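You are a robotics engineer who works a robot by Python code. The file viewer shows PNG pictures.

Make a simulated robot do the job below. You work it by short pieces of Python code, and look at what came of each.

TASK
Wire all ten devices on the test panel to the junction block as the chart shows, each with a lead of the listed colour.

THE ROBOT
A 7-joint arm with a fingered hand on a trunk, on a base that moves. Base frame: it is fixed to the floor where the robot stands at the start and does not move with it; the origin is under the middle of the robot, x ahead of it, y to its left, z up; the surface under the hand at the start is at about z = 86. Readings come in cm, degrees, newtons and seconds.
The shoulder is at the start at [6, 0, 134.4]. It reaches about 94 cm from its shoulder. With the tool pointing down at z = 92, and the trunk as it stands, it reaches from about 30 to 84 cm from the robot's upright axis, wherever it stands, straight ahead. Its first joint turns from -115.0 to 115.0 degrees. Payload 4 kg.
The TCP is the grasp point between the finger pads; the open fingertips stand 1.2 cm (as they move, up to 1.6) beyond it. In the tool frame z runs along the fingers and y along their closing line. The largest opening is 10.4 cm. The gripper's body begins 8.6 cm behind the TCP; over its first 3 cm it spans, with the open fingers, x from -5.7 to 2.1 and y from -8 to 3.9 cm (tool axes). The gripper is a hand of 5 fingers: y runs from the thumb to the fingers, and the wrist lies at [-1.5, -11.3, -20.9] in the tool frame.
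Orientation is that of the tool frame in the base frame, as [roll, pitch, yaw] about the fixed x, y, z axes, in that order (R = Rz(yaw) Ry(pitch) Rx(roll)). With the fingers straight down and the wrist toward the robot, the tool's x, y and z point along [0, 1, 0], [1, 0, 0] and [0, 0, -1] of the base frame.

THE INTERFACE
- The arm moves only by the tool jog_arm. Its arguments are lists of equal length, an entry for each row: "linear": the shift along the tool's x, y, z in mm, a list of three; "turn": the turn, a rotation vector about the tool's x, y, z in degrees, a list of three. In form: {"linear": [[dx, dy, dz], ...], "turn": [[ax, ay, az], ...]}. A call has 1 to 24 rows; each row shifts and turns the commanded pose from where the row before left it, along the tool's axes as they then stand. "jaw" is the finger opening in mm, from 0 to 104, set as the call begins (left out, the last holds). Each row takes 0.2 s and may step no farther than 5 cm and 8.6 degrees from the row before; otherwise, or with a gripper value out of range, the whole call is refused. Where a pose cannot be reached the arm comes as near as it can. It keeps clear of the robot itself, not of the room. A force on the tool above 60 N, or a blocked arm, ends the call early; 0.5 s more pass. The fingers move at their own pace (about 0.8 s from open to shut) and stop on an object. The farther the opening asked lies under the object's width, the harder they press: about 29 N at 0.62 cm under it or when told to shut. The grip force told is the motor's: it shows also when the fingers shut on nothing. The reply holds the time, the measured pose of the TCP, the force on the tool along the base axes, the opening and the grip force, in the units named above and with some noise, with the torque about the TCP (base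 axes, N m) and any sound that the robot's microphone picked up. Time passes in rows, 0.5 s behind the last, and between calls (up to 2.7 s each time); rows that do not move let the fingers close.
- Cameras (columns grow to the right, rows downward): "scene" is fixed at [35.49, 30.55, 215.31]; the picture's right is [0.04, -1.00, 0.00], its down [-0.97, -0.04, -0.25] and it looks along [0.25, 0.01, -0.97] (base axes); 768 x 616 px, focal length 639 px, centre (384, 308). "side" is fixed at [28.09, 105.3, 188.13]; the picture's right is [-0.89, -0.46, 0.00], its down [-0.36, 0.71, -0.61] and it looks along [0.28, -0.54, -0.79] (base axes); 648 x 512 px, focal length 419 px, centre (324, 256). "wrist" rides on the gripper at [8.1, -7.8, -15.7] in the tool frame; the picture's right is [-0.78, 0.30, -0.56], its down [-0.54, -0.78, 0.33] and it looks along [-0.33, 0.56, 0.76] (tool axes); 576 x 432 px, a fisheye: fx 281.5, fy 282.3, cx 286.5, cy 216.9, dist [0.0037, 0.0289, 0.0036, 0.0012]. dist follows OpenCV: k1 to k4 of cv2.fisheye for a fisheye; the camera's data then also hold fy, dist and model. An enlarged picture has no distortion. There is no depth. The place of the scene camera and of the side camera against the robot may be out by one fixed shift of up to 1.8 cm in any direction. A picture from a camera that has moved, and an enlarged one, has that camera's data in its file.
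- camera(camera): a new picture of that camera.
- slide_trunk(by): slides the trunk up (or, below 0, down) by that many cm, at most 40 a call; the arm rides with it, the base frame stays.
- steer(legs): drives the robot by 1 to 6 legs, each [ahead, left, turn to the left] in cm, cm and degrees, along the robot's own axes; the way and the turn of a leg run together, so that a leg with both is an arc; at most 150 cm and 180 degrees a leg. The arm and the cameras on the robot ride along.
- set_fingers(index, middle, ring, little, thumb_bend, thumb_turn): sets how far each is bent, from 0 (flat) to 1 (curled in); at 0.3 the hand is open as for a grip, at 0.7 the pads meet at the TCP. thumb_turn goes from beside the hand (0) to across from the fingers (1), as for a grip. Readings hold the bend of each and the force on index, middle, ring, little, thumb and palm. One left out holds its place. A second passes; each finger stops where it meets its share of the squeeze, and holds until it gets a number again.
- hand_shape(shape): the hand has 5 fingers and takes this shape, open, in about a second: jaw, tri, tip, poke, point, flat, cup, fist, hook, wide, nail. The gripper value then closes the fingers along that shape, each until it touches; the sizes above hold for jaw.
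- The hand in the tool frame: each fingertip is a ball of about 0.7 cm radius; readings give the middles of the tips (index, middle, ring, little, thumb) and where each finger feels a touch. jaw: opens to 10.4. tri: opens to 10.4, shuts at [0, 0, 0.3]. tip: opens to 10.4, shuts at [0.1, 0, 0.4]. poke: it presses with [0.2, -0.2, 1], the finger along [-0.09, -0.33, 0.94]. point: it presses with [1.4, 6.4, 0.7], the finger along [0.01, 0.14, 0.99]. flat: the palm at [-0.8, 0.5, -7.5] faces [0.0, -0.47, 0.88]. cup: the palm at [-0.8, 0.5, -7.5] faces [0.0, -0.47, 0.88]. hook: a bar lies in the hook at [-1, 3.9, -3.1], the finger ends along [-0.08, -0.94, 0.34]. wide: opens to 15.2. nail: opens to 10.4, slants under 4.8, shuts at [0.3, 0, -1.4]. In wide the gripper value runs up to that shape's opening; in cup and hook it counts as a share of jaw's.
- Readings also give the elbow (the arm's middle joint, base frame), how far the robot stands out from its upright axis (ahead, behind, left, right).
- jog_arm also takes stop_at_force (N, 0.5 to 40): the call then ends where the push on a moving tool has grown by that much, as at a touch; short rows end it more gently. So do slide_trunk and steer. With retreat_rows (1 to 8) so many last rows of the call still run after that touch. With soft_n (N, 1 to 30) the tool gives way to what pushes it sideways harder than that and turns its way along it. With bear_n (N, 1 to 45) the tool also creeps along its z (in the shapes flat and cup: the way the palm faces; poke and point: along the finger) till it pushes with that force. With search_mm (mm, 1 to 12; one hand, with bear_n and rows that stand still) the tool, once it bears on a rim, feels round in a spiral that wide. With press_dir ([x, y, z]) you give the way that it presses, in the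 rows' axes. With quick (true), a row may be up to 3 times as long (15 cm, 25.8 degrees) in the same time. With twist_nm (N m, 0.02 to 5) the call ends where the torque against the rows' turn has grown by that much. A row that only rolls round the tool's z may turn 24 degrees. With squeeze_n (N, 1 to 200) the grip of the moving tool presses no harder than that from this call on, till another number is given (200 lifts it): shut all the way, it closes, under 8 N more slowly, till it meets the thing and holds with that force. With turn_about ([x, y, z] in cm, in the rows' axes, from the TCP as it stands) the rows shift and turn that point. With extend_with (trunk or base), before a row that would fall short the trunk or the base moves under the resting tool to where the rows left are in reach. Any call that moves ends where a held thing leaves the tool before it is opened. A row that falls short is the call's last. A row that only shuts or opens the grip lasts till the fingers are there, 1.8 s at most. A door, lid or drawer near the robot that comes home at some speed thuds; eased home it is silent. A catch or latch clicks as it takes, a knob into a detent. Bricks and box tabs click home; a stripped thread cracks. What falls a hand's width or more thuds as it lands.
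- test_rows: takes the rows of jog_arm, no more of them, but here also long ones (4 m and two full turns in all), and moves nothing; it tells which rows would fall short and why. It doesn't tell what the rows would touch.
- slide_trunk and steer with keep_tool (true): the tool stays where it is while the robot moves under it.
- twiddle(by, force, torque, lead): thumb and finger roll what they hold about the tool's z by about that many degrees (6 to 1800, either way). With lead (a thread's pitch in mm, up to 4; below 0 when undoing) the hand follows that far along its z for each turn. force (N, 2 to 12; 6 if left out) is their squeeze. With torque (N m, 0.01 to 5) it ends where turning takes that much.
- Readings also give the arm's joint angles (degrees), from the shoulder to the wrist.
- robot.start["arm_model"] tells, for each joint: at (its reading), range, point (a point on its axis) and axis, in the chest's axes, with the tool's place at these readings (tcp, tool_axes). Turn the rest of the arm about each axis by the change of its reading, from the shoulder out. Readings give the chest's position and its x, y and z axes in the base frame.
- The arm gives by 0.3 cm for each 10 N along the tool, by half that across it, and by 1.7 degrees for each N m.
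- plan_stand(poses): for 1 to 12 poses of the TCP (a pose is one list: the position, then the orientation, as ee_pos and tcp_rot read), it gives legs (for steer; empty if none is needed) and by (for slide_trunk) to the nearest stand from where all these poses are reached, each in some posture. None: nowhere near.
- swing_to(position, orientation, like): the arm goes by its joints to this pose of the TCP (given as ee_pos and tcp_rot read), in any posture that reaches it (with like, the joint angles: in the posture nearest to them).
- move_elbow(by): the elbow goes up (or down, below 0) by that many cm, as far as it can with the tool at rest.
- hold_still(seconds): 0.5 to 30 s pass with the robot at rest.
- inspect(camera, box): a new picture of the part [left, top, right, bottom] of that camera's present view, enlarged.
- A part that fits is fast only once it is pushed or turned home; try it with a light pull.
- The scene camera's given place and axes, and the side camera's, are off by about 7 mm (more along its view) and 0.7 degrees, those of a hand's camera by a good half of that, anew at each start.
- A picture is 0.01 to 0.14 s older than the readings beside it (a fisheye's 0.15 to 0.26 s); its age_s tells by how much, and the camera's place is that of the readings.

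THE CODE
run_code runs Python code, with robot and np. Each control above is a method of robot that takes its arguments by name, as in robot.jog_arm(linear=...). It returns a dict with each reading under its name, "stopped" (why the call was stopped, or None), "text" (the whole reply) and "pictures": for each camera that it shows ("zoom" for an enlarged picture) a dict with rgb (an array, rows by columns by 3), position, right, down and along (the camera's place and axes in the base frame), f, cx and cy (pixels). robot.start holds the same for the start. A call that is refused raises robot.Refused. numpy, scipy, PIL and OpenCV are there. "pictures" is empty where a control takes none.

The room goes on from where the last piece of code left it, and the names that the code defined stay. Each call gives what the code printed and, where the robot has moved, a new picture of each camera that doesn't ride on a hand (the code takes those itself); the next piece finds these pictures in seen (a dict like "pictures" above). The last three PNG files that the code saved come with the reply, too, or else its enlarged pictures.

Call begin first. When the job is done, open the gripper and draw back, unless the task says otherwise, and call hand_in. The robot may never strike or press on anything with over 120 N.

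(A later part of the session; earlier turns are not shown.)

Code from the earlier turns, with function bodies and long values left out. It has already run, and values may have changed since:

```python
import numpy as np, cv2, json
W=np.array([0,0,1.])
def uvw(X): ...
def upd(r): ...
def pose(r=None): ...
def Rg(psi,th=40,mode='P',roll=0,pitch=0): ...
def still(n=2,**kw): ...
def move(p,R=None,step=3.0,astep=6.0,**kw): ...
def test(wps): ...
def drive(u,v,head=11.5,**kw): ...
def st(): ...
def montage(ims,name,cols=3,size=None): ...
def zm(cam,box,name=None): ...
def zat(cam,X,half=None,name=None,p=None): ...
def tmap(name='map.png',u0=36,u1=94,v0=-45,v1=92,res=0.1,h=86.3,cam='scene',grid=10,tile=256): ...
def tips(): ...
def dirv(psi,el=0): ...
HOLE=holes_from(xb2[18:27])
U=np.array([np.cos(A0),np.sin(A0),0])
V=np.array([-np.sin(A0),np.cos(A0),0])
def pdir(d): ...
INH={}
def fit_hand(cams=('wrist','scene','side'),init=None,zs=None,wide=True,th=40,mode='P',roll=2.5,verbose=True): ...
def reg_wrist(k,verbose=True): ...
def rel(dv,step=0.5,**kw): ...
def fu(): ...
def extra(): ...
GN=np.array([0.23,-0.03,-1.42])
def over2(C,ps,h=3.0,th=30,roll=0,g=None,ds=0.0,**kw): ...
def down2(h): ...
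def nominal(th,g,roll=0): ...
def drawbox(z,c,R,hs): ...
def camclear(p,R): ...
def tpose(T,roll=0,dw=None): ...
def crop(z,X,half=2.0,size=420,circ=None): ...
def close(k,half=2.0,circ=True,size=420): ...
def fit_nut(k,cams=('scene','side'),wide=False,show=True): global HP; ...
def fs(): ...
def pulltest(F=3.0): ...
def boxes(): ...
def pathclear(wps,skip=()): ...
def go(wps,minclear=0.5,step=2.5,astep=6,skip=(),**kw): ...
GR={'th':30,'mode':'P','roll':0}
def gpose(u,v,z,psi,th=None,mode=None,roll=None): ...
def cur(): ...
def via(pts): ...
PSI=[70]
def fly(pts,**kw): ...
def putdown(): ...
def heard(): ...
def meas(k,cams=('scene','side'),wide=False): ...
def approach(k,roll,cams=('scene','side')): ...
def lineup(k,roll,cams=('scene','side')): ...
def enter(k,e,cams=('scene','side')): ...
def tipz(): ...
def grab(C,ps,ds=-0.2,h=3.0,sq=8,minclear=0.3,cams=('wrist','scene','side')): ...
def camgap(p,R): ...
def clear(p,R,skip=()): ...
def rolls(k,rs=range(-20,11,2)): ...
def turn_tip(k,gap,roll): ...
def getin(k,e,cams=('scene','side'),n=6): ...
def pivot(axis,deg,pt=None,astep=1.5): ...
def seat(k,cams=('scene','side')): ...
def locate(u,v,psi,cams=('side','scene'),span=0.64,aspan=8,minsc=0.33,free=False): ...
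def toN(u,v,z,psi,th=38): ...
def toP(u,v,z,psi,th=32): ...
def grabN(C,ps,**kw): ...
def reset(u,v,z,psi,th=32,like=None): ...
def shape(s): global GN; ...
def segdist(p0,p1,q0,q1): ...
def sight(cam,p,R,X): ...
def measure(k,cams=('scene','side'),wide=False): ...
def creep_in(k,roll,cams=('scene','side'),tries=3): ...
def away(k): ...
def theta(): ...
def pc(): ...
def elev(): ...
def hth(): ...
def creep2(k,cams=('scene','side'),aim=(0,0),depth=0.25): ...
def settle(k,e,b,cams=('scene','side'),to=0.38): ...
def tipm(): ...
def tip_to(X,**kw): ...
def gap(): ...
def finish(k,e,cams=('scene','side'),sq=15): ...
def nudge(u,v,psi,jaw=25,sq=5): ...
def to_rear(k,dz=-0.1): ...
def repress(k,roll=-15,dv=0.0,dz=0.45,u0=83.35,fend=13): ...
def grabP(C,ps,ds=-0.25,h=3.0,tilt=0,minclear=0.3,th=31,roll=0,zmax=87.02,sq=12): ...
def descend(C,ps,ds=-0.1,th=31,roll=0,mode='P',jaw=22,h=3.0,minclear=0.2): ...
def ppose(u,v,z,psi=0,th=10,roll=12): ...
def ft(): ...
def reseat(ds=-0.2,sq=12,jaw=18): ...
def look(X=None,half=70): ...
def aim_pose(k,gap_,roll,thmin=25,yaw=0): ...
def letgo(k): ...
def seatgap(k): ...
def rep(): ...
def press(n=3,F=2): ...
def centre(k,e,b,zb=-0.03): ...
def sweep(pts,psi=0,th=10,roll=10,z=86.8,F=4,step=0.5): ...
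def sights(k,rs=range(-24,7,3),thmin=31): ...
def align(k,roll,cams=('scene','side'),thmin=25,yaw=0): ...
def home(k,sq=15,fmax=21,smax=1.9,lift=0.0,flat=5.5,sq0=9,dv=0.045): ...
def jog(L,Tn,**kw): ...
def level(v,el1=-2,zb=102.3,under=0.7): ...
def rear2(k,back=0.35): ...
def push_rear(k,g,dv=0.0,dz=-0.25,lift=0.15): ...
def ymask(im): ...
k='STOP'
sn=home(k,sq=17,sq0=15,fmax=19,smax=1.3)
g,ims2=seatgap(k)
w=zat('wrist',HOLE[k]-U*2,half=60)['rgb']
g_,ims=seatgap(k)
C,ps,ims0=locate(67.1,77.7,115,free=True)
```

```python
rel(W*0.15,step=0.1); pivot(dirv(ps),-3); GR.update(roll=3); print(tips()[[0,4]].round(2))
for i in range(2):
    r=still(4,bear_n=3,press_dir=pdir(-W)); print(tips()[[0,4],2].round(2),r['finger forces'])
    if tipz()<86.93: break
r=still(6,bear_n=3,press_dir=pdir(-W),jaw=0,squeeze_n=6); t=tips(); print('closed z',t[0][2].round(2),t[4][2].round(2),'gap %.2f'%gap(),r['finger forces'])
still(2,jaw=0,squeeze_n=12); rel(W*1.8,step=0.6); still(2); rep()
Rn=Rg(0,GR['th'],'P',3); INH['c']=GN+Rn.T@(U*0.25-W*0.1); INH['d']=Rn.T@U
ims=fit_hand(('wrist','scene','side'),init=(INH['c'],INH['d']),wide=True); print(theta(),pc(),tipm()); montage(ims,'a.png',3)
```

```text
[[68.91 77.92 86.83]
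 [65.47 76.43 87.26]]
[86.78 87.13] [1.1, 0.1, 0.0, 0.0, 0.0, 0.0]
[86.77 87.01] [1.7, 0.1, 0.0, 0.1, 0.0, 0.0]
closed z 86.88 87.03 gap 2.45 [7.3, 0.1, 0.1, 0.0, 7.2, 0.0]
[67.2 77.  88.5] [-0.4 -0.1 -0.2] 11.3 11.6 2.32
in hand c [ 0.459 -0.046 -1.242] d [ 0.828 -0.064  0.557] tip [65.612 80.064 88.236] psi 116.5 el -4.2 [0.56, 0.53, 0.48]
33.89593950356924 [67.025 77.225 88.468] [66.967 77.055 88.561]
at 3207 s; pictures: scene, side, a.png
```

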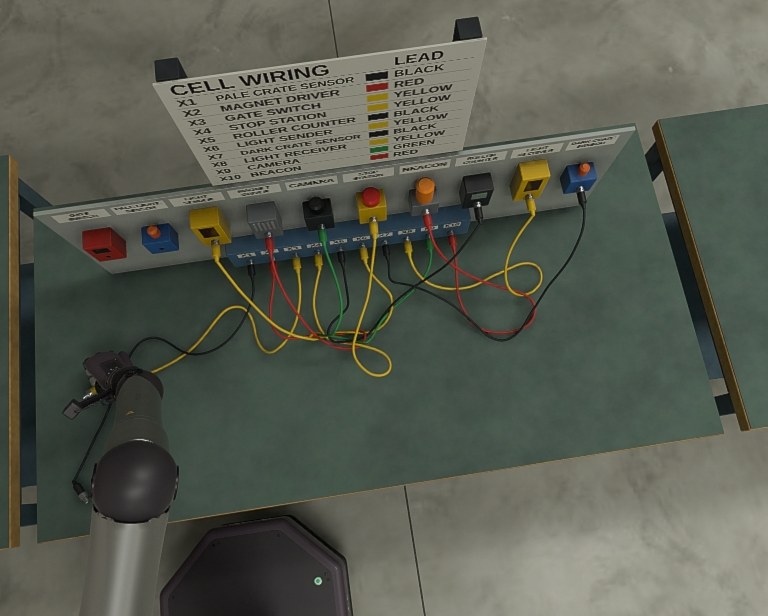

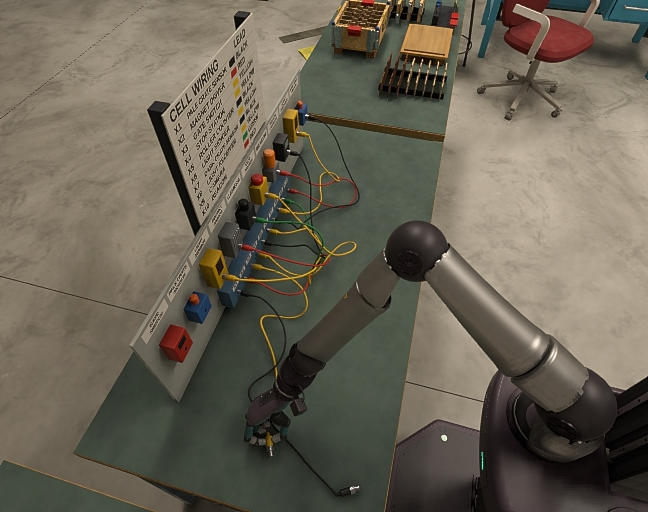

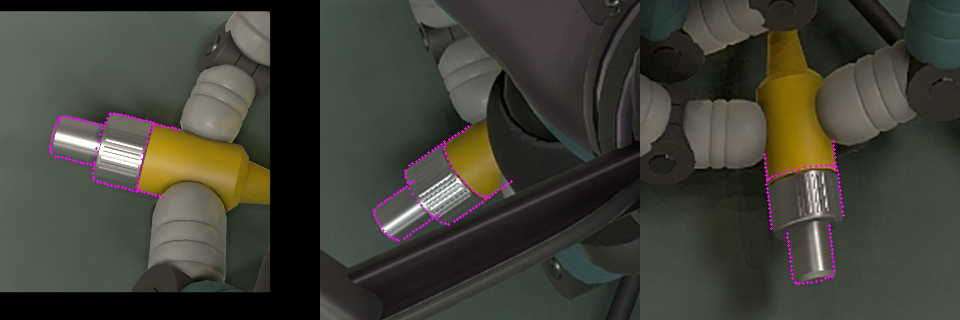

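```python
k='GATE'
still(3,jaw=0,squeeze_n=15); rep(); GR.update(th=30,roll=0)
for p_ in [(66,82,89.8,105),(66,86,90.5,100),(68,84,97,70),(72,77,103,35),(77,71,105,10)]:
    fly([p_],step=1.0,astep=5); rep()
    if gap()<2.15 or np.linalg.norm(fu())>3: break
st()
z1=zm('side',[150,280,370,454])
montage([cv2.resize(z1['rgb'],(900,712))],'a.png',1)
```

```text
[67.2 77.  88.5] [-0.   0.1 -0.1] 13.6 13.9 2.24
[66.  82.1 89.7] [-0.7 -0.2  0. ] 13.2 13.5 2.24
[66.1 85.9 90.5] [-0.2  0.  -0.7] 14.1 14.1 2.37
[67.7 84.2 97. ] [ 1.1 -0.6 -0.5] 14.0 14.0 2.37
[ 72.2  76.9 103. ] [ 0.2  0.5 -0.1] 13.9 14.0 2.37
[ 77.  71. 105.] [-0.4 -0.2 -0.2] 13.9 14.1 2.37
tcp [ 77.472  71.044 103.63 ] rot [179.9, -30.0, 21.9] q [25.9, 83.3, 88.6, 88.1, -128.2, 101.8, 147.3] F [-0.3, -0.3, -0.2] w 0.72 base (array([ 9.202, 64.968]), 11.0) elb [ 46.576  49.559 121.78 ]
at 3219 s; pictures: scene, side, a.png
```

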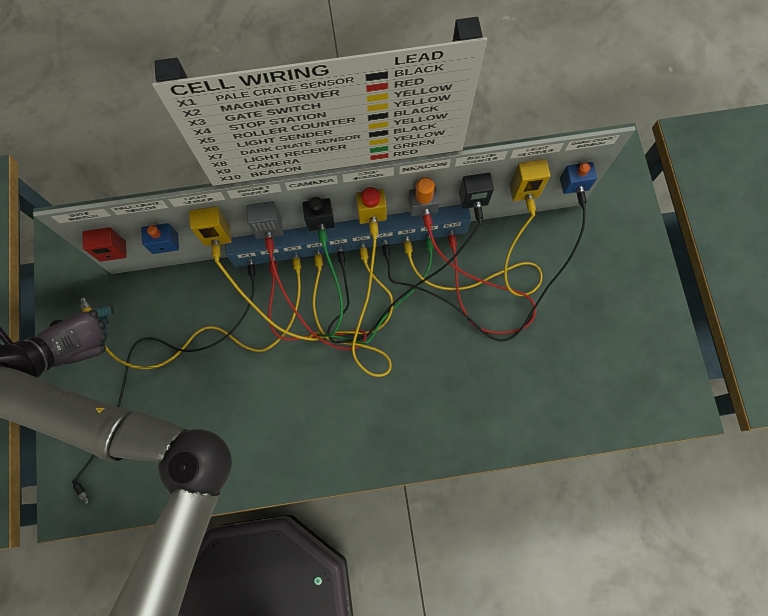

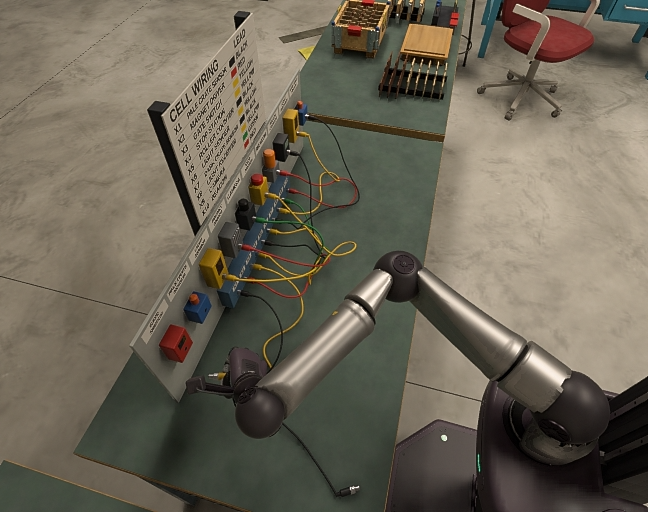

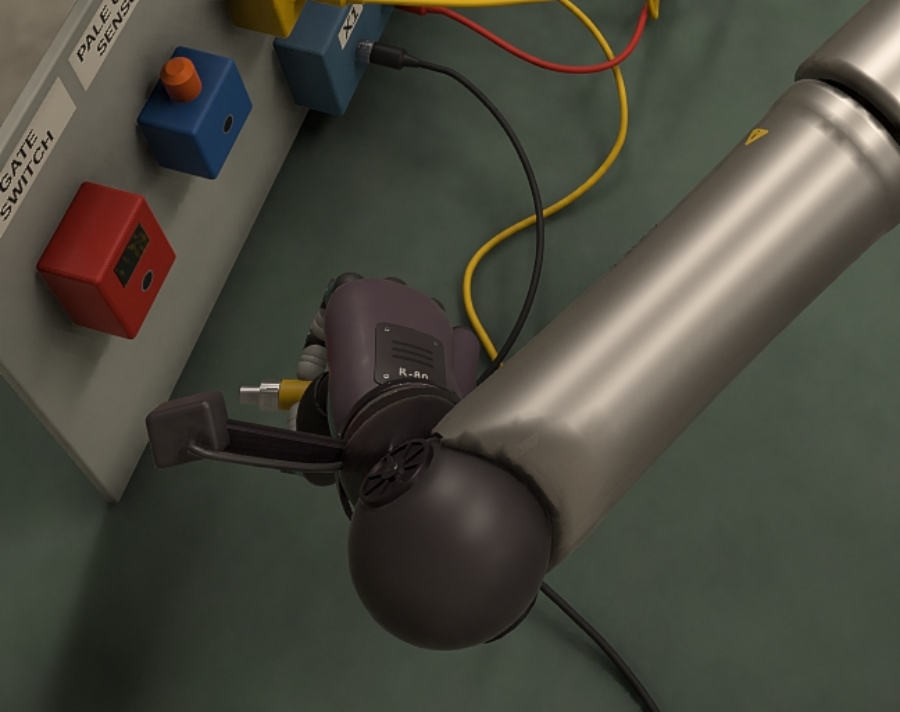

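```python
print([ (j['range']) for j in robot.start['arm_model']['joints']] if 'joints' in robot.start['arm_model'] else robot.start['arm_model'])
ims=fit_hand(('wrist','side'),init=(INH['c'],INH['d']),wide=True); print(theta())
for r_ in (-12,-6,0,6):
    P_=aim_pose(k,2,r_,22)[0]; print(r_,test([P_,(P_[0]+U*3.5,P_[1])])[:260].replace('\n',' '))
sights(k,thmin=25); print(rolls(k,range(-24,11,3)))
```

```text
{'at': [39.52, 54.89, 34.77, 79.26, -38.94, 19.48, 6.78], 'range': [[-112.0, 112.0], [-18.0, 155.0], [-147.0, 147.0], [2.0, 152.0], [-164.0, 164.0], [-115.0, 115.0], [-172.0, 172.0]], 'point': [[5.77, 0.03, -9.98], [5.75, 0.03, 0.02], [12.36, -5.43, 6.08], [27.8, -18.18, 20.2], [37.13, -17.74, 14.02], [56.96, -16.79, 0.9], [61.19, -16.79, -4.68]], 'axis': [[0.0019, -0.0003, -1.0], [0.6363, 0.7714, 0.001], [0.6299, -0.5204, 0.5765], [0.2688, 0.8425, 0.4668], [0.8333, 0.0397, -0.5514], [-0.0946, 0.9929, -0.0715], [0.6039, 0.0001, -0.7971]], 'slides': [False, False, False, False, False, False, False], 'tcp': [68.36, -15.29, -19.99], 'tool_axes': [[-0.0005, 1.0, -0.0003], [1.0, 0.0005, 0.0026], [0.0026, -0.0003, -1.0]]}
in hand c [ 0.208 -0.234 -0.873] d [ 0.834 -0.068  0.548] tip [ 80.258  71.999 104.305] psi 14.0 el -3.3 [0.54, 0.37]
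33.329399245228835
-12 every row is in reach fingertips at the last pose, as now bent (base frame): [[70.5, 82.6, 104.8], [66.8, 84.0, 107.7], [65.0, 83.9, 107.2], [63.7, 83.8, 107.0], [70.0, 84.9, 104.4]]
-6 every row is in reach fingertips at the last pose, as now bent (base frame): [[70.5, 82.6, 104.7], [66.9, 83.7, 107.7], [65.1, 83.6, 107.4], [63.8, 83.5, 107.1], [70.0, 84.9, 104.6]]
0 every row is in reach fingertips at the last pose, as now bent (base frame): [[70.6, 82.5, 104.6], [67.0, 83.3, 107.8], [65.1, 83.3, 107.4], [63.9, 83.2, 107.2], [70.0, 84.9, 104.7]]
6 every row is in reach fingertips at the last pose, as now bent (base frame): [[70.6, 82.5, 104.4], [67.0, 82.9, 107.8], [65.2, 82.9, 107.5], [63.9, 82.9, 107.3], [70.0, 84.8, 104.8]]
-24 2.2 5.0 | -21 2.3 4.7 | -18 2.3 4.5 | -15 2.3 4.2 | -12 2.4 4.0 | -9 2.4 3.7 | -6 2.3 3.5 | -3 2.1 3.3 | 0 1.7 3.1 | 3 1.2 2.9 | 6 0.4 2.8 | 
[(-24, 7.46, 0.9), (-21, 6.96, 0.9), (-18, 6.54, 0.9), (-15, 6.21, 0.9), (-12, 6.0, 0.9), (-9, 5.9, 0.9), (-6, 5.91, 0.9), (-3, 5.97, 0.9), (0, 6.05, 0.9), (3, 6.16, 0.9), (6, 6.35, 0.9), (9, 6.56, 0.9)]
at 3219 s; pictures: scene, side, 5547_zoom.png, 5548_zoom.png
```

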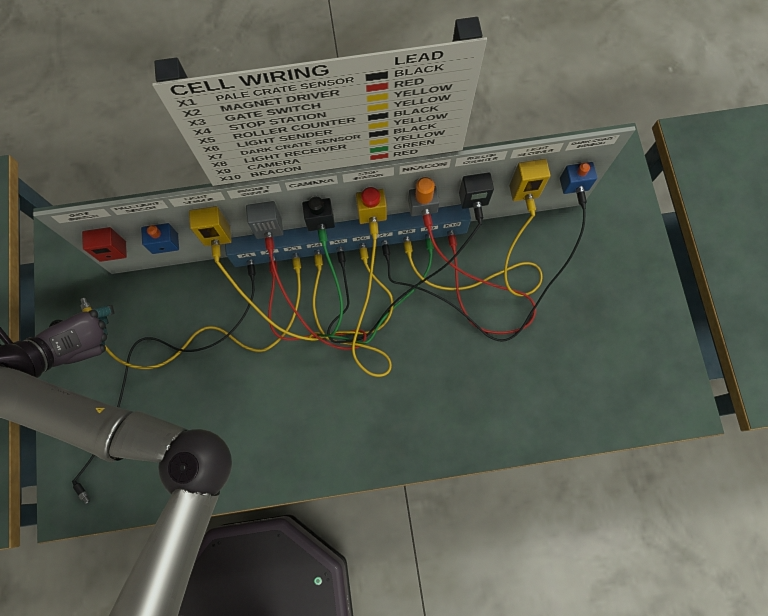

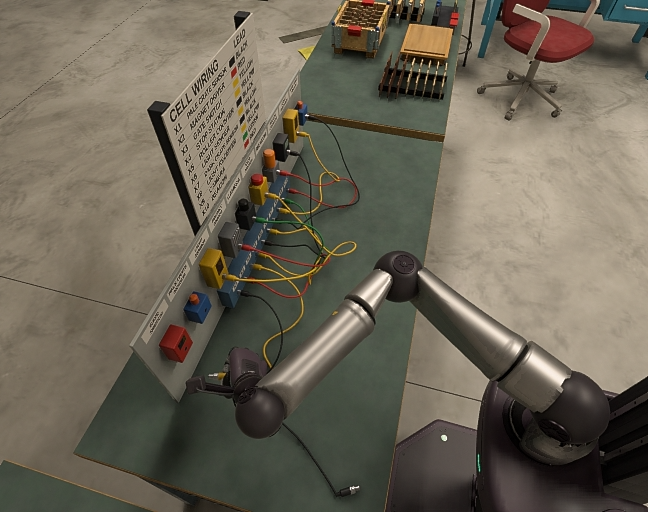

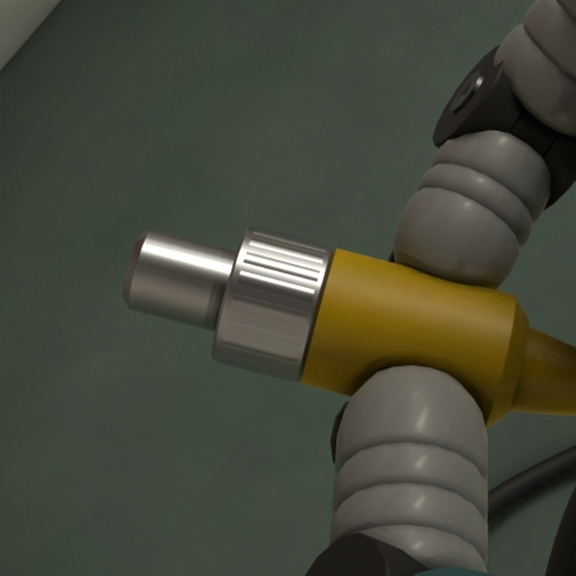

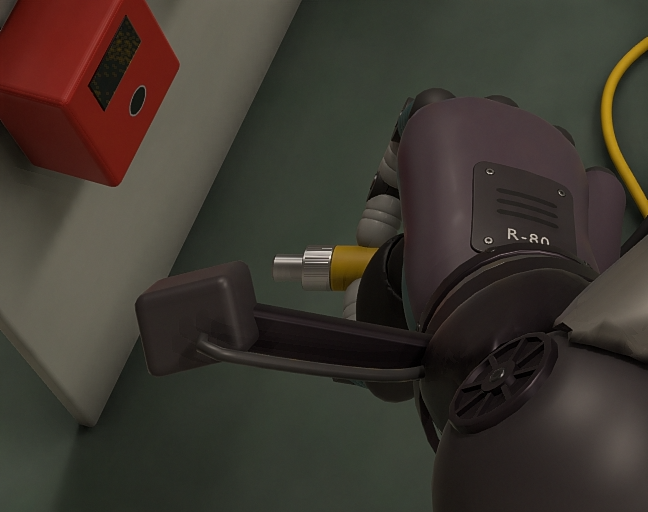

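```python
upd(robot.move_elbow(by=25)); st(); rep()
fly([(79.5,67.6,104.5,0)],step=0.9,astep=3); still(2); st()
ims=fit_hand(('wrist','scene','side'),init=(INH['c'],INH['d']),wide=True); print(theta(),pc(),tipm())
montage(ims,'a.png',3)
```

```text
tcp [ 77.508  71.067 103.51 ] rot [179.9, -30.1, 21.9] q [-8.7, 43.1, 13.7, 88.0, -72.7, 52.3, 156.3] F [0.3, 0.4, 0.6] w 0.71 base (array([ 9.202, 64.968]), 11.0) elb [ 39.141  68.359 143.2  ]
[ 77.   71.  104.9] [0.4 0.3 0.6] 13.5 13.5 2.37
tcp [ 79.977  67.571 103.3  ] rot [179.9, -29.9, 11.7] q [-7.7, 48.9, 12.3, 78.6, -67.7, 58.4, 155.9] F [-0.4, 0.5, -0.5] w 0.71 base (array([ 9.202, 64.968]), 11.0) elb [ 41.817  68.506 141.87 ]
in hand c [ 0.218 -0.26  -0.966] d [ 0.876 -0.104  0.472] tip [ 82.847  68.158 104.333] psi 5.9 el 1.6 [0.57, 0.66, 0.44]
28.304454710716865 [ 79.684  67.833 104.246] [ 79.493  67.849 104.624]
at 3224 s; pictures: scene, side, a.png
```

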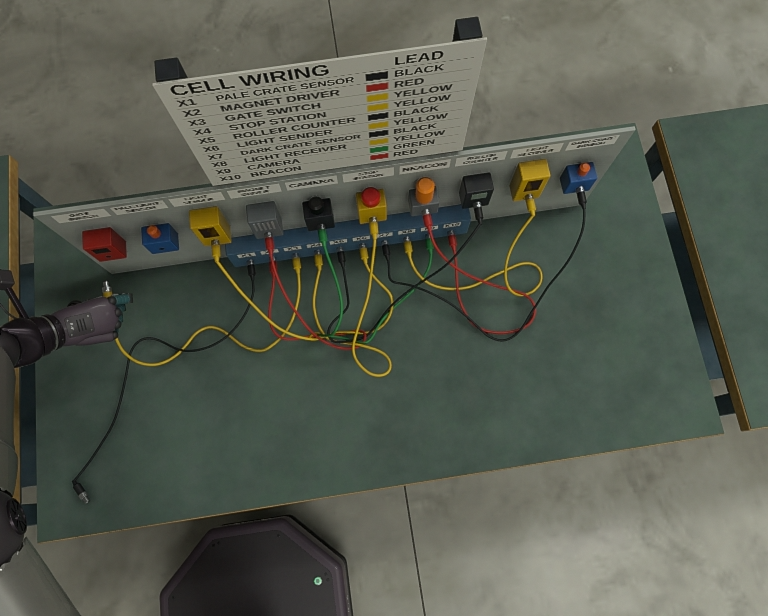

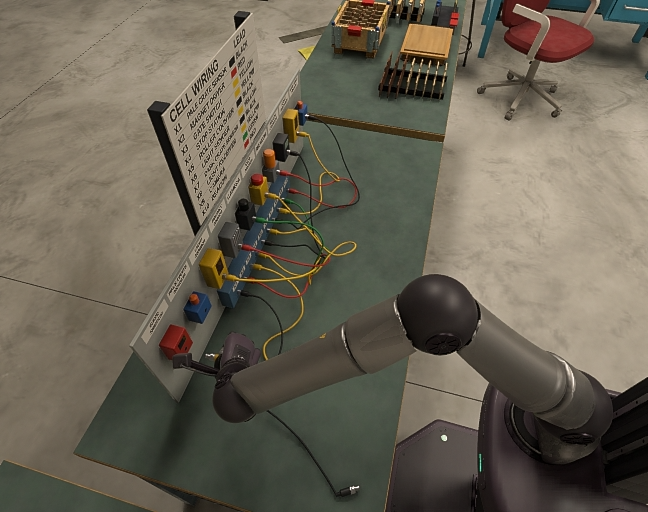

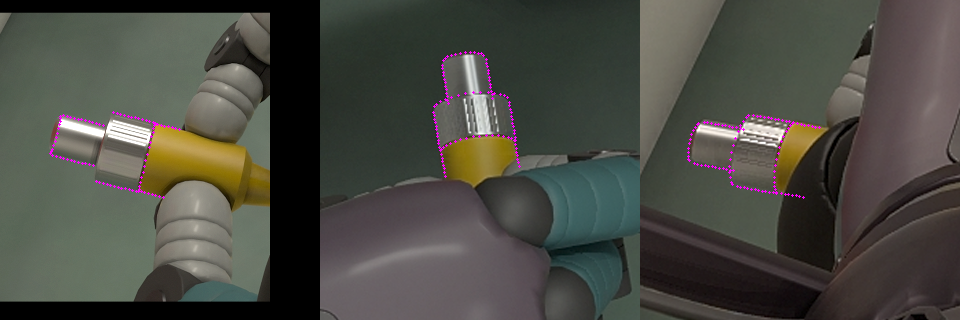

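```python
(p,R),el=aim_pose(k,2.0,-5,22,0); go([(p-U*1.5,R),(p,R)],step=0.8,astep=3,minclear=0.2); PSI[0]=0; still(3)
e,d,ims=measure(k,('scene','side'),wide=True)
(p,R),el=aim_pose(k,1.2,-5,22,0); move(p,R,step=0.3,astep=1.2); still(3)
e,d,ims1=measure(k,('scene','side'),wide=True); e2,b,ims2=fit_nut(k,wide=True); print(theta(),hth()); rep(); st()
montage(ims+ims1+ims2+close(k,size=320),'a.png',3)
```

```text
tip-hole [-2.05  0.31  0.  ] dir 6.8 -0.8 [0.37, 0.32]
  tip-hole [-1.08 -0.2   0.39] dir -5.6 9.5 [0.29, 0.4]
tip-hole [-1.172 -0.201  0.121] body [0.113 0.06 ] dir -5.7 1.1 1.1 [0.45, 0.36]
27.980884889370618 28.324558974213033
[ 83.2  67.5 104.6] [-0.3  0.1 -0.1] 13.7 13.4 2.37
tcp [ 83.646  67.236 103.24 ] rot [174.0, -29.6, 1.9] q [-12.3, 61.1, 9.8, 56.5, -62.4, 75.2, 152.7] F [0.4, 0.8, 0.0] w 0.71 base (array([ 9.202, 64.968]), 11.0) elb [ 45.729  71.4   135.61 ]
at 3228 s; pictures: scene, side, a.png
```

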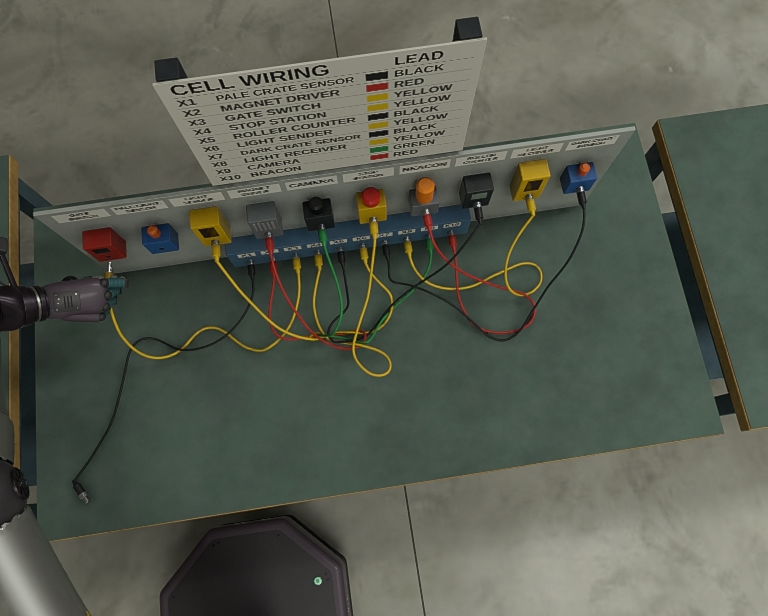

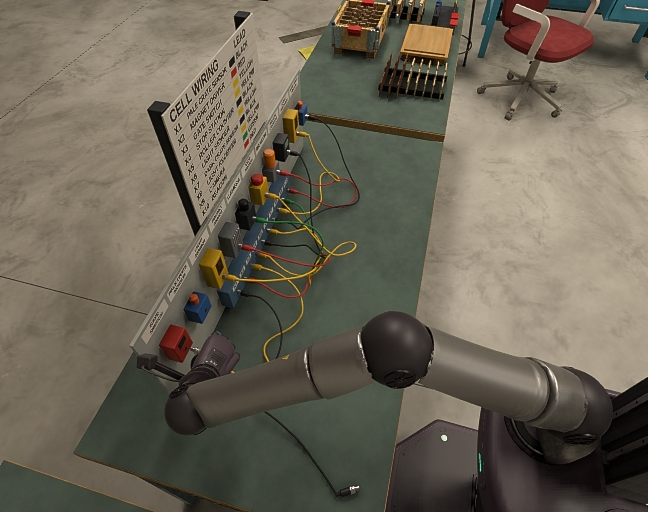

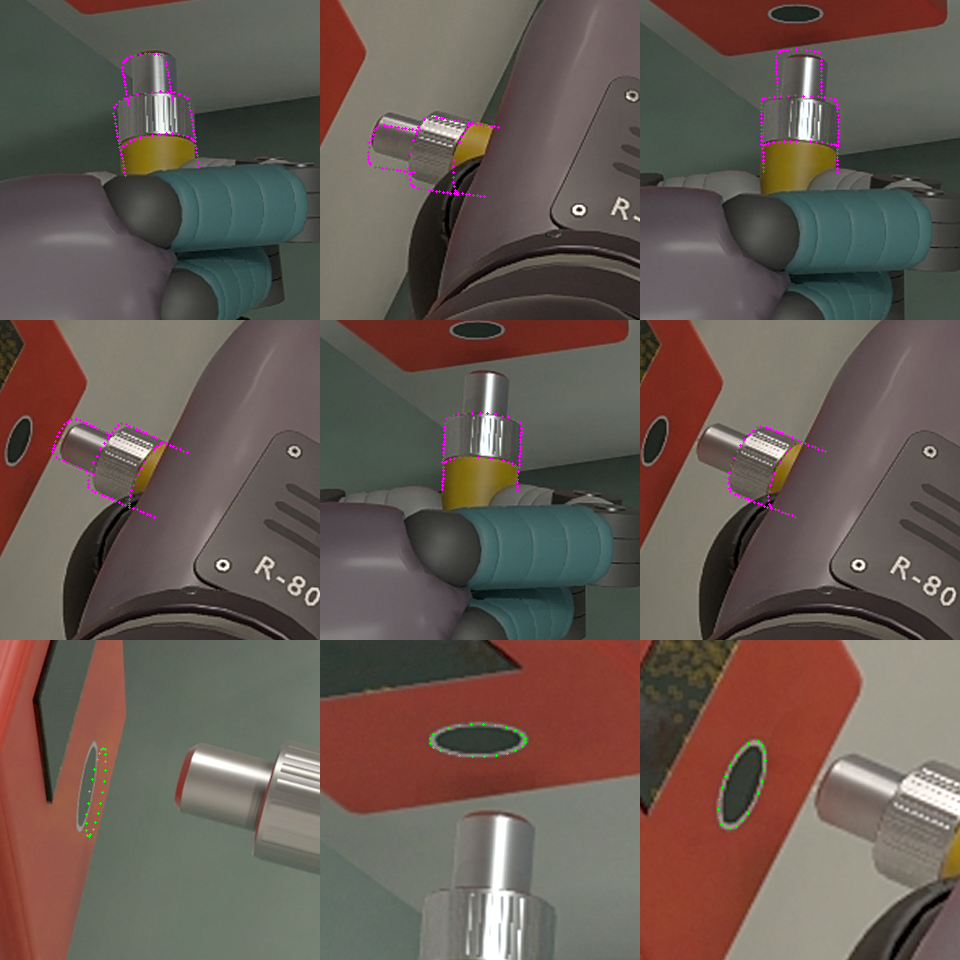

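```python
ims=fit_hand(('wrist','scene','side'),init=(INH['c'],INH['d']),wide=False)
(p,R),el=aim_pose(k,1.0,-5,22,0); move(p,R,step=0.3,astep=1.2); still(3)
e,d,ims1=measure(k,('scene','side')); e2,b,ims2=fit_nut(k); print(theta(),hth()); rep()
montage(ims+ims1+ims2+close(k,size=320),'a.png',5)
```

```text
in hand c [ 0.294 -0.331 -0.87 ] d [ 0.893 -0.112  0.437] tip [ 86.723  67.341 104.276] psi -6.1 el 3.0 [0.48, 0.31, 0.35]
  tip-hole [-1.   -0.01  0.11] dir -1.8 2.6 [0.32, 0.36]
tip-hole [-1.067  0.008  0.158] body [0.057 0.04 ] dir -0.9 2.1 2.1 [0.34, 0.25]
24.464179567449374 26.57337603932677
[ 83.3  67.5 104.5] [-0.1  0.1 -0.4] 13.8 13.4 2.37
at 3231 s; pictures: scene, side, a.png
```

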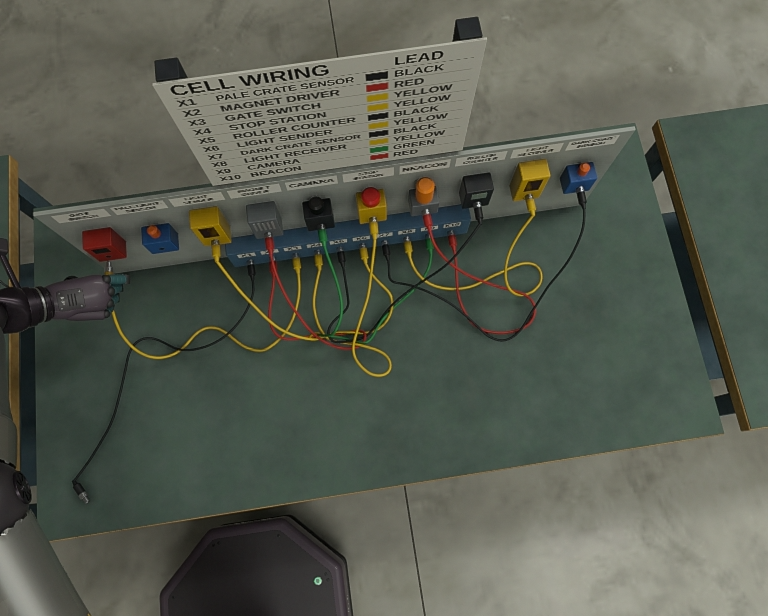

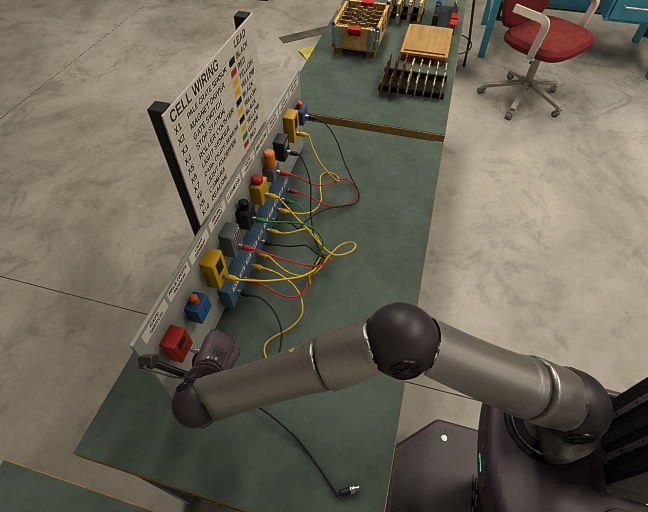

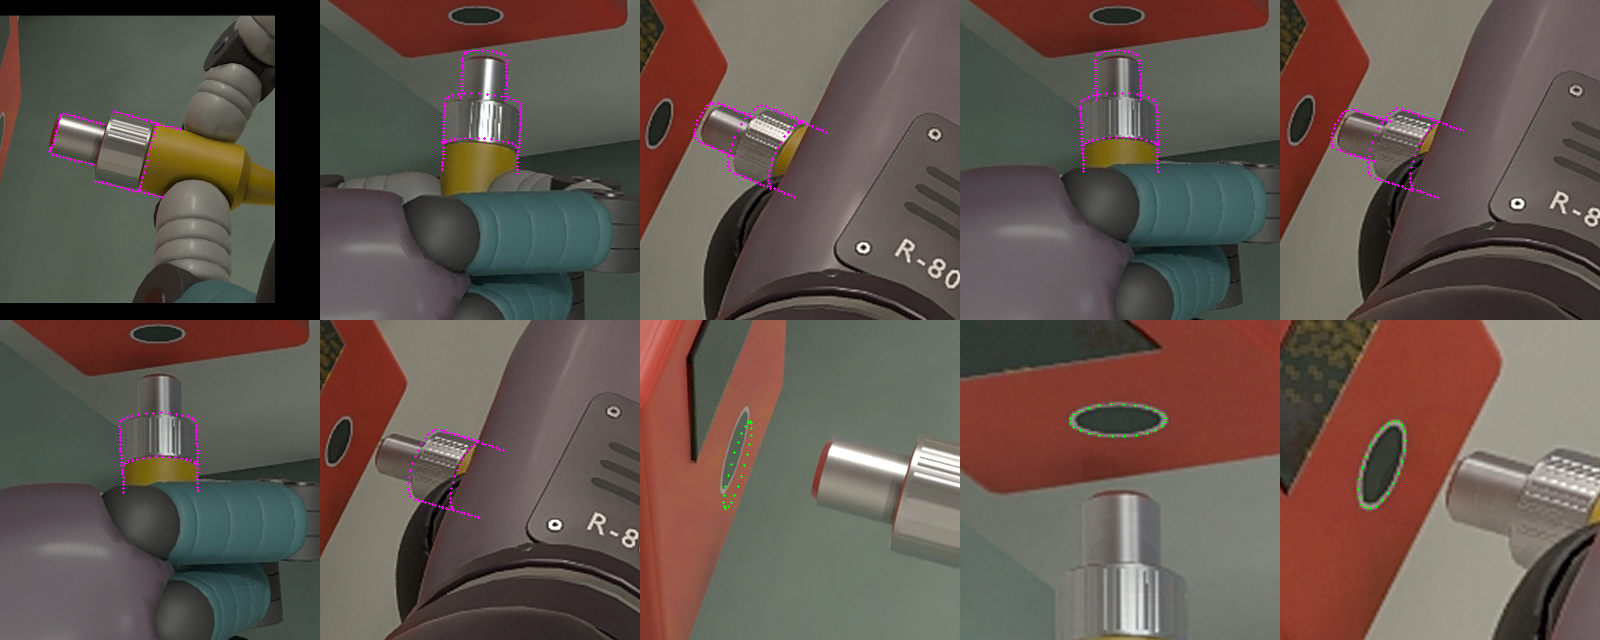

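```python
p0=pose()[0].copy(); rel(U*0.85-W*0.08,step=0.1); still(3); print(uvw(pose()[0]-p0)); rep()
def pinview(k,gap_,size=480,half=1.6):
    out=[]
    for c in ('scene','side'):
        z=zat(c,HOLE[k]-U*0.8); im=crop(z,HOLE[k]-U*0.8,half,size,circ=HOLE[k]).copy()
        im2=crop(z,HOLE[k]-U*0.8,half,size,circ=HOLE[k]-U*gap_)
        m=(im2[...,1]>240)&(im2[...,0]<20); im[m]=(255,0,255); out.append(im)
    return out
montage(pinview(k,0.35)+[close(k,size=480)[0]],'a.png',3)
```

```text
[ 0.873 -0.028  0.06 ]
[ 84.2  67.5 104.5] [-0.   0.2 -0.3] 13.8 13.4 2.37
at 3233 s; pictures: scene, side, a.png
```

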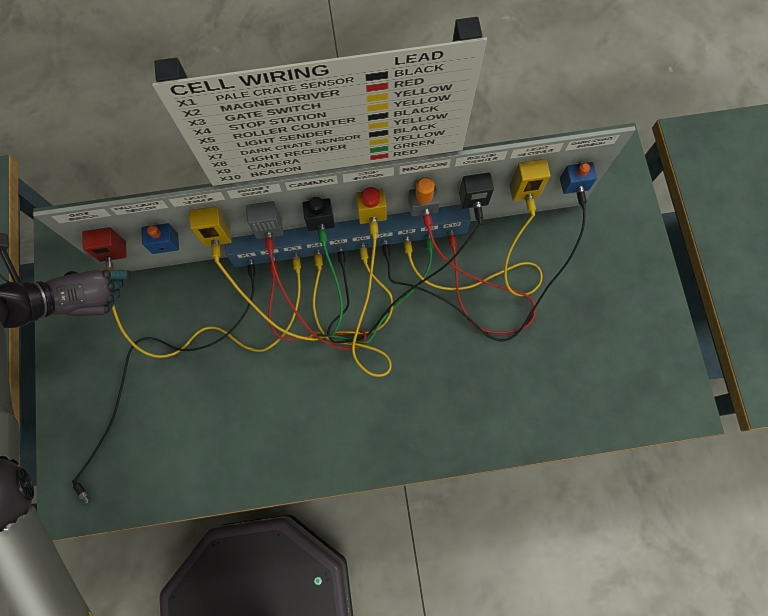

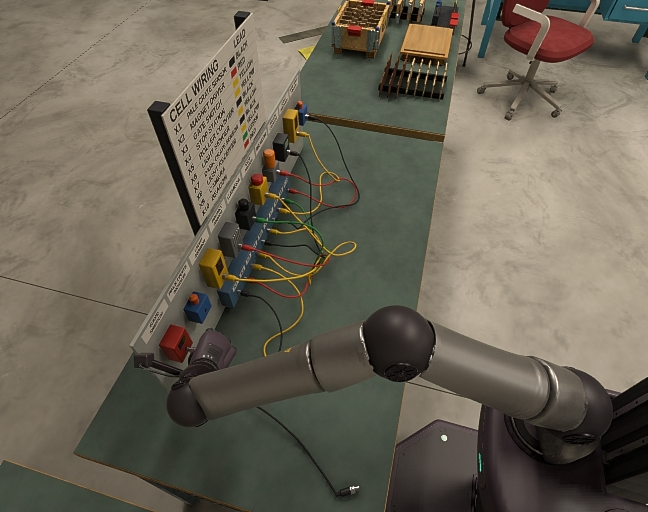

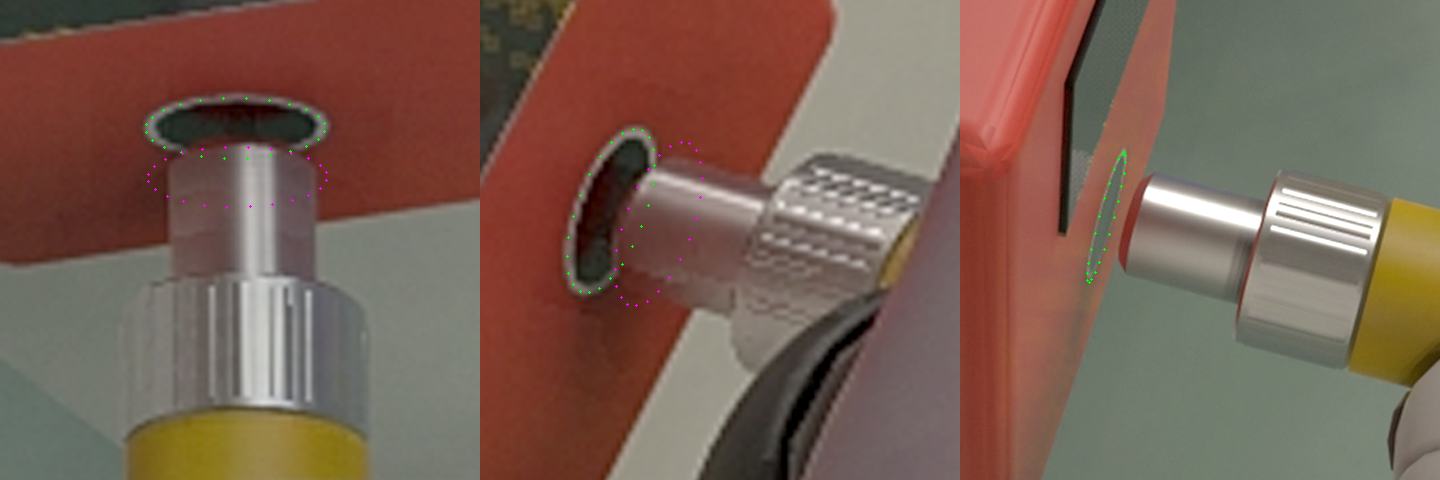

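```python
p0=pose()[0].copy(); rel(U*0.6+V*0.02-W*0.03,step=0.06); still(4); fs(); print(uvw(pose()[0]-p0),tipm())
e,b,ims3=fit_nut(k)
montage(pinview(k,0.0)+[close(k,size=480)[0]],'a.png',3)
```

```text
F [-2.951 -0.387  0.19 ] ff 14.6 13.7 0.0 shear 0.01 0.16 tcp [ 85.065  67.135 103.   ] []
[ 0.452 -0.135 -0.18 ] [ 84.588  67.499 104.287]
tip-hole [ 0.218  0.058 -0.053] body [ 0.007 -0.034] dir 0.9 -0.3 -0.3 [0.43, 0.29]
at 3237 s; pictures: scene, side, a.png
```

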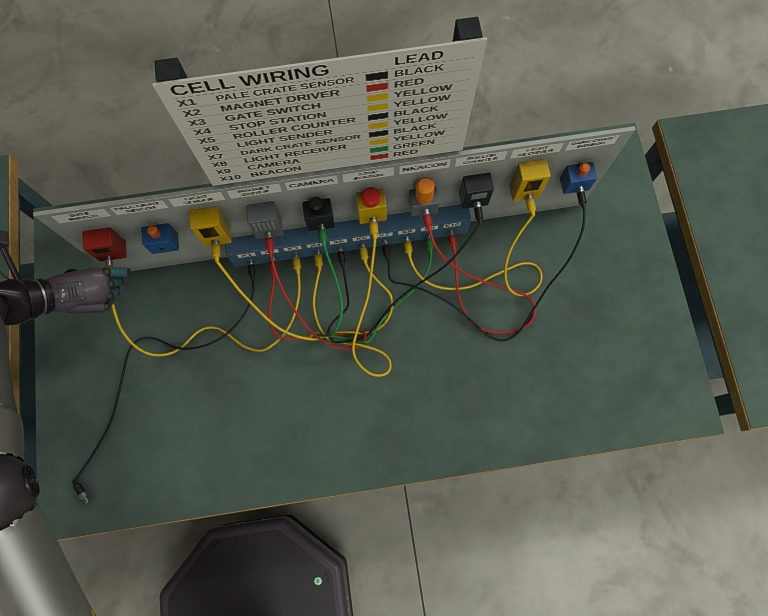

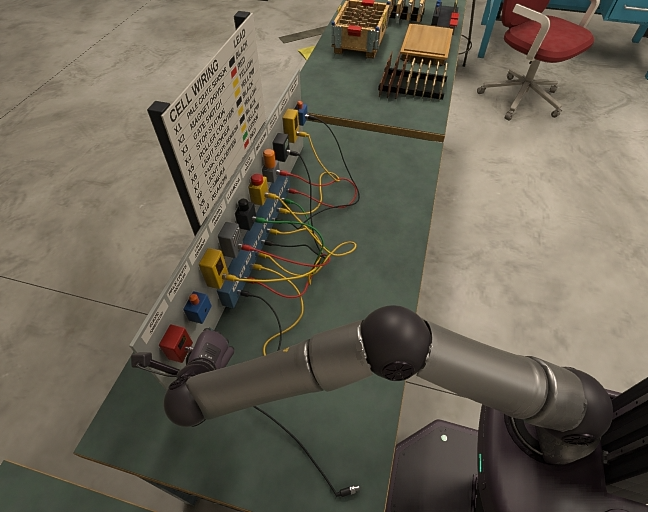

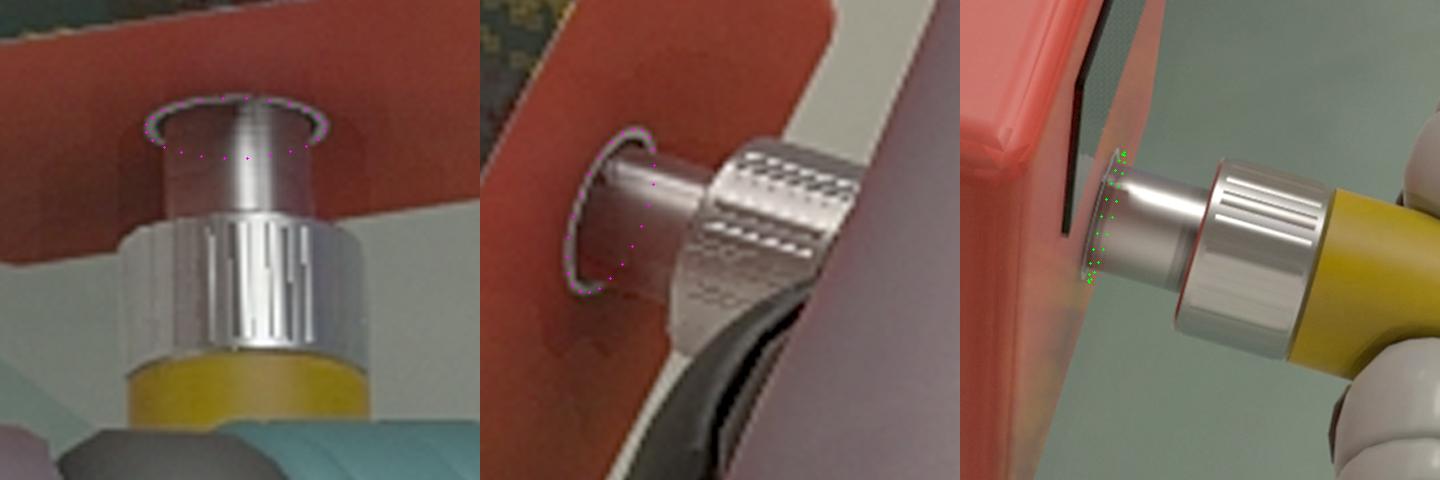

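```python
sn=home(k,sq=17,sq0=15,fmax=19,smax=1.5); print('snap',sn,tipm())
g,ims2=seatgap(k)
w=zat('wrist',HOLE[k]-U*2,half=60)['rgb']
montage([cv2.resize(w,(426,320))]+ims2+close(k,size=320),'a.png',3)
```

```text
[sound] heard: snap
   ['heard: snap'] at 1.35
  push -4.0/-0.2/0.3(2.22) -4.1/-0.7/-0.1(2.22) -5.7/-0.2/-0.3(2.22) -8.0/-0.6/0.1(2.25) -9.5/0.3/0.5(2.25) -12.0/-0.4/0.3(2.25) -13.6/-0.7/0.3(2.25) -11.0/-2.1/0.7(2.25) -12.1/-2.3/-0.1(2.26)
F [-12.089  -2.285  -0.15 ] ff 18.9 14.9 0.0 shear -0.07 0.13 tcp [ 86.223  67.251 102.88 ] []
snap True [ 85.789  67.638 104.179]
  seat GATE gap 0.04 score 0.15
at 3251 s; pictures: scene, side, a.png
```

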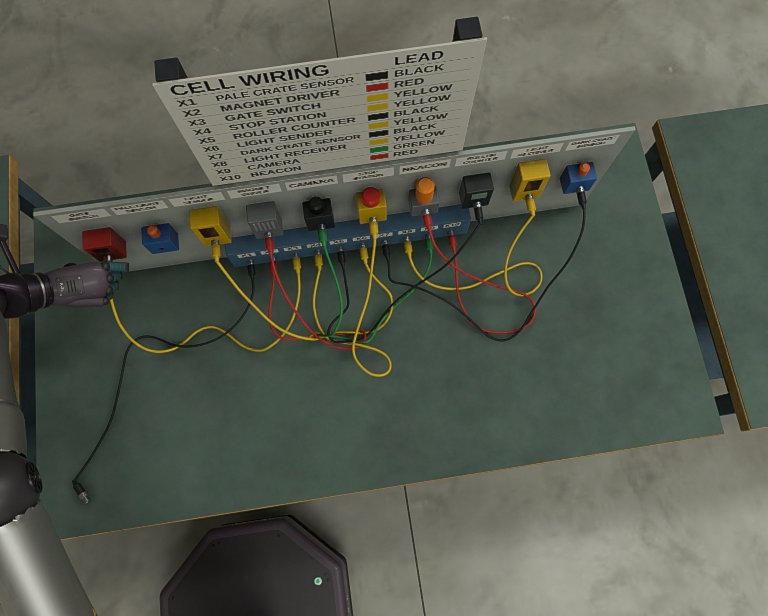

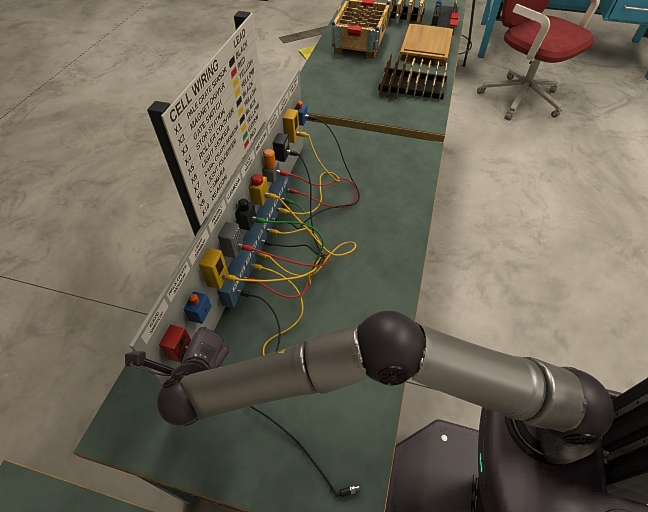

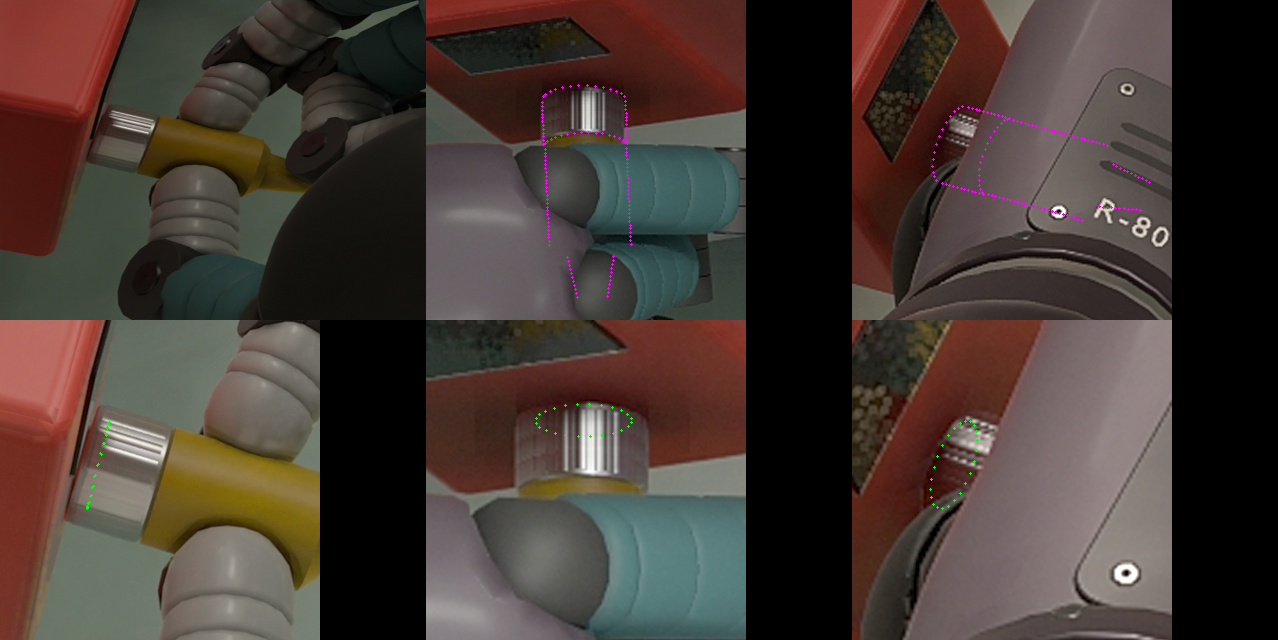

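```python
rel(-V*0.12+U*0.1,step=0.05); still(3); fs(); letgo(k); g_,ims=seatgap(k)
fly([(70,64,110,20),(60,60,108,80),(54,62,104,130)],step=2.5); st()
C,ps,ims0=locate(48.2,82.2,210,free=True); montage(ims0,'a.png',2)
for th_ in (31,22,12):
    GR.update(th=th_)
    for psi_ in (190,200,210):
        print(th_,psi_,test(via([(50,74,100,165),(48.2,82.2,95,psi_),(48.2,82.2,87,psi_)]))[:150].replace('\n',' '))
GR.update(th=31)
```

```text
F [-13.596  -1.327   0.48 ] ff 19.0 15.9 0.1 shear -0.01 0.32 tcp [ 86.238  67.228 102.85 ] []
  last push -13.6
  pull 2.7 []
  slid [ 2.9 -0.6  0.6] [3.3, 0.1, 0.0, 0.0, 3.0, 0.0]
  open [0.1, 0.0, 0.0, 0.0, 0.1, 0.1]
  seat GATE gap 0.08 score 0.39
tcp [ 53.666  62.669 103.01 ] rot [-179.7, -31.3, 141.6] q [52.5, 39.7, 33.1, 107.6, -146.7, -51.7, 101.7] F [0.5, 0.4, 0.6] w 2.68 base (array([ 9.202, 64.968]), 11.0) elb [ 29.055  47.384 146.28 ]
plug [48.281 82.252 86.614] psi 211.0 el 0.0 score 0.46
31 190 every row is in reach fingertips at the last pose, as now bent (base frame): [[29.5, 92.2, 86.8], [32.9, 90.9, 89.3], [34.7, 91.3, 89.1], [35.9, 91.7,
31 200 every row is in reach fingertips at the last pose, as now bent (base frame): [[29.1, 92.0, 86.8], [32.7, 91.3, 89.3], [34.5, 92.0, 89.1], [35.6, 92.6,
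31 210 every row is in reach fingertips at the last pose, as now bent (base frame): [[28.9, 91.8, 86.8], [32.5, 91.7, 89.3], [34.1, 92.7, 89.1], [35.1, 93.5,
22 190 every row is in reach fingertips at the last pose, as now bent (base frame): [[29.5, 92.2, 86.8], [32.5, 90.7, 89.6], [34.4, 91.2, 89.7], [35.5, 91.5,
22 200 every row is in reach fingertips at the last pose, as now bent (base frame): [[29.2, 92.1, 86.8], [32.4, 91.1, 89.6], [34.1, 91.8, 89.7], [35.2, 92.4,
22 210 every row is in reach fingertips at the last pose, as now bent (base frame): [[28.9, 91.8, 86.8], [32.2, 91.5, 89.6], [33.8, 92.5, 89.7], [34.8, 93.2,
12 190 every row is in reach fingertips at the last pose, as now bent (base frame): [[29.5, 92.2, 86.8], [32.0, 90.5, 90.0], [33.8, 90.9, 90.4], [35.0, 91.3,
12 200 every row is in reach fingertips at the last pose, as now bent (base frame): [[29.2, 92.1, 86.8], [31.9, 90.8, 90.0], [33.7, 91.5, 90.4], [34.7, 92.1,
12 210 every row is in reach fingertips at the last pose, as now bent (base frame): [[28.9, 91.8, 86.8], [31.8, 91.1, 90.0], [33.4, 92.1, 90.4], [34.3, 92.8,
at 3271 s; pictures: scene, side, a.png
```

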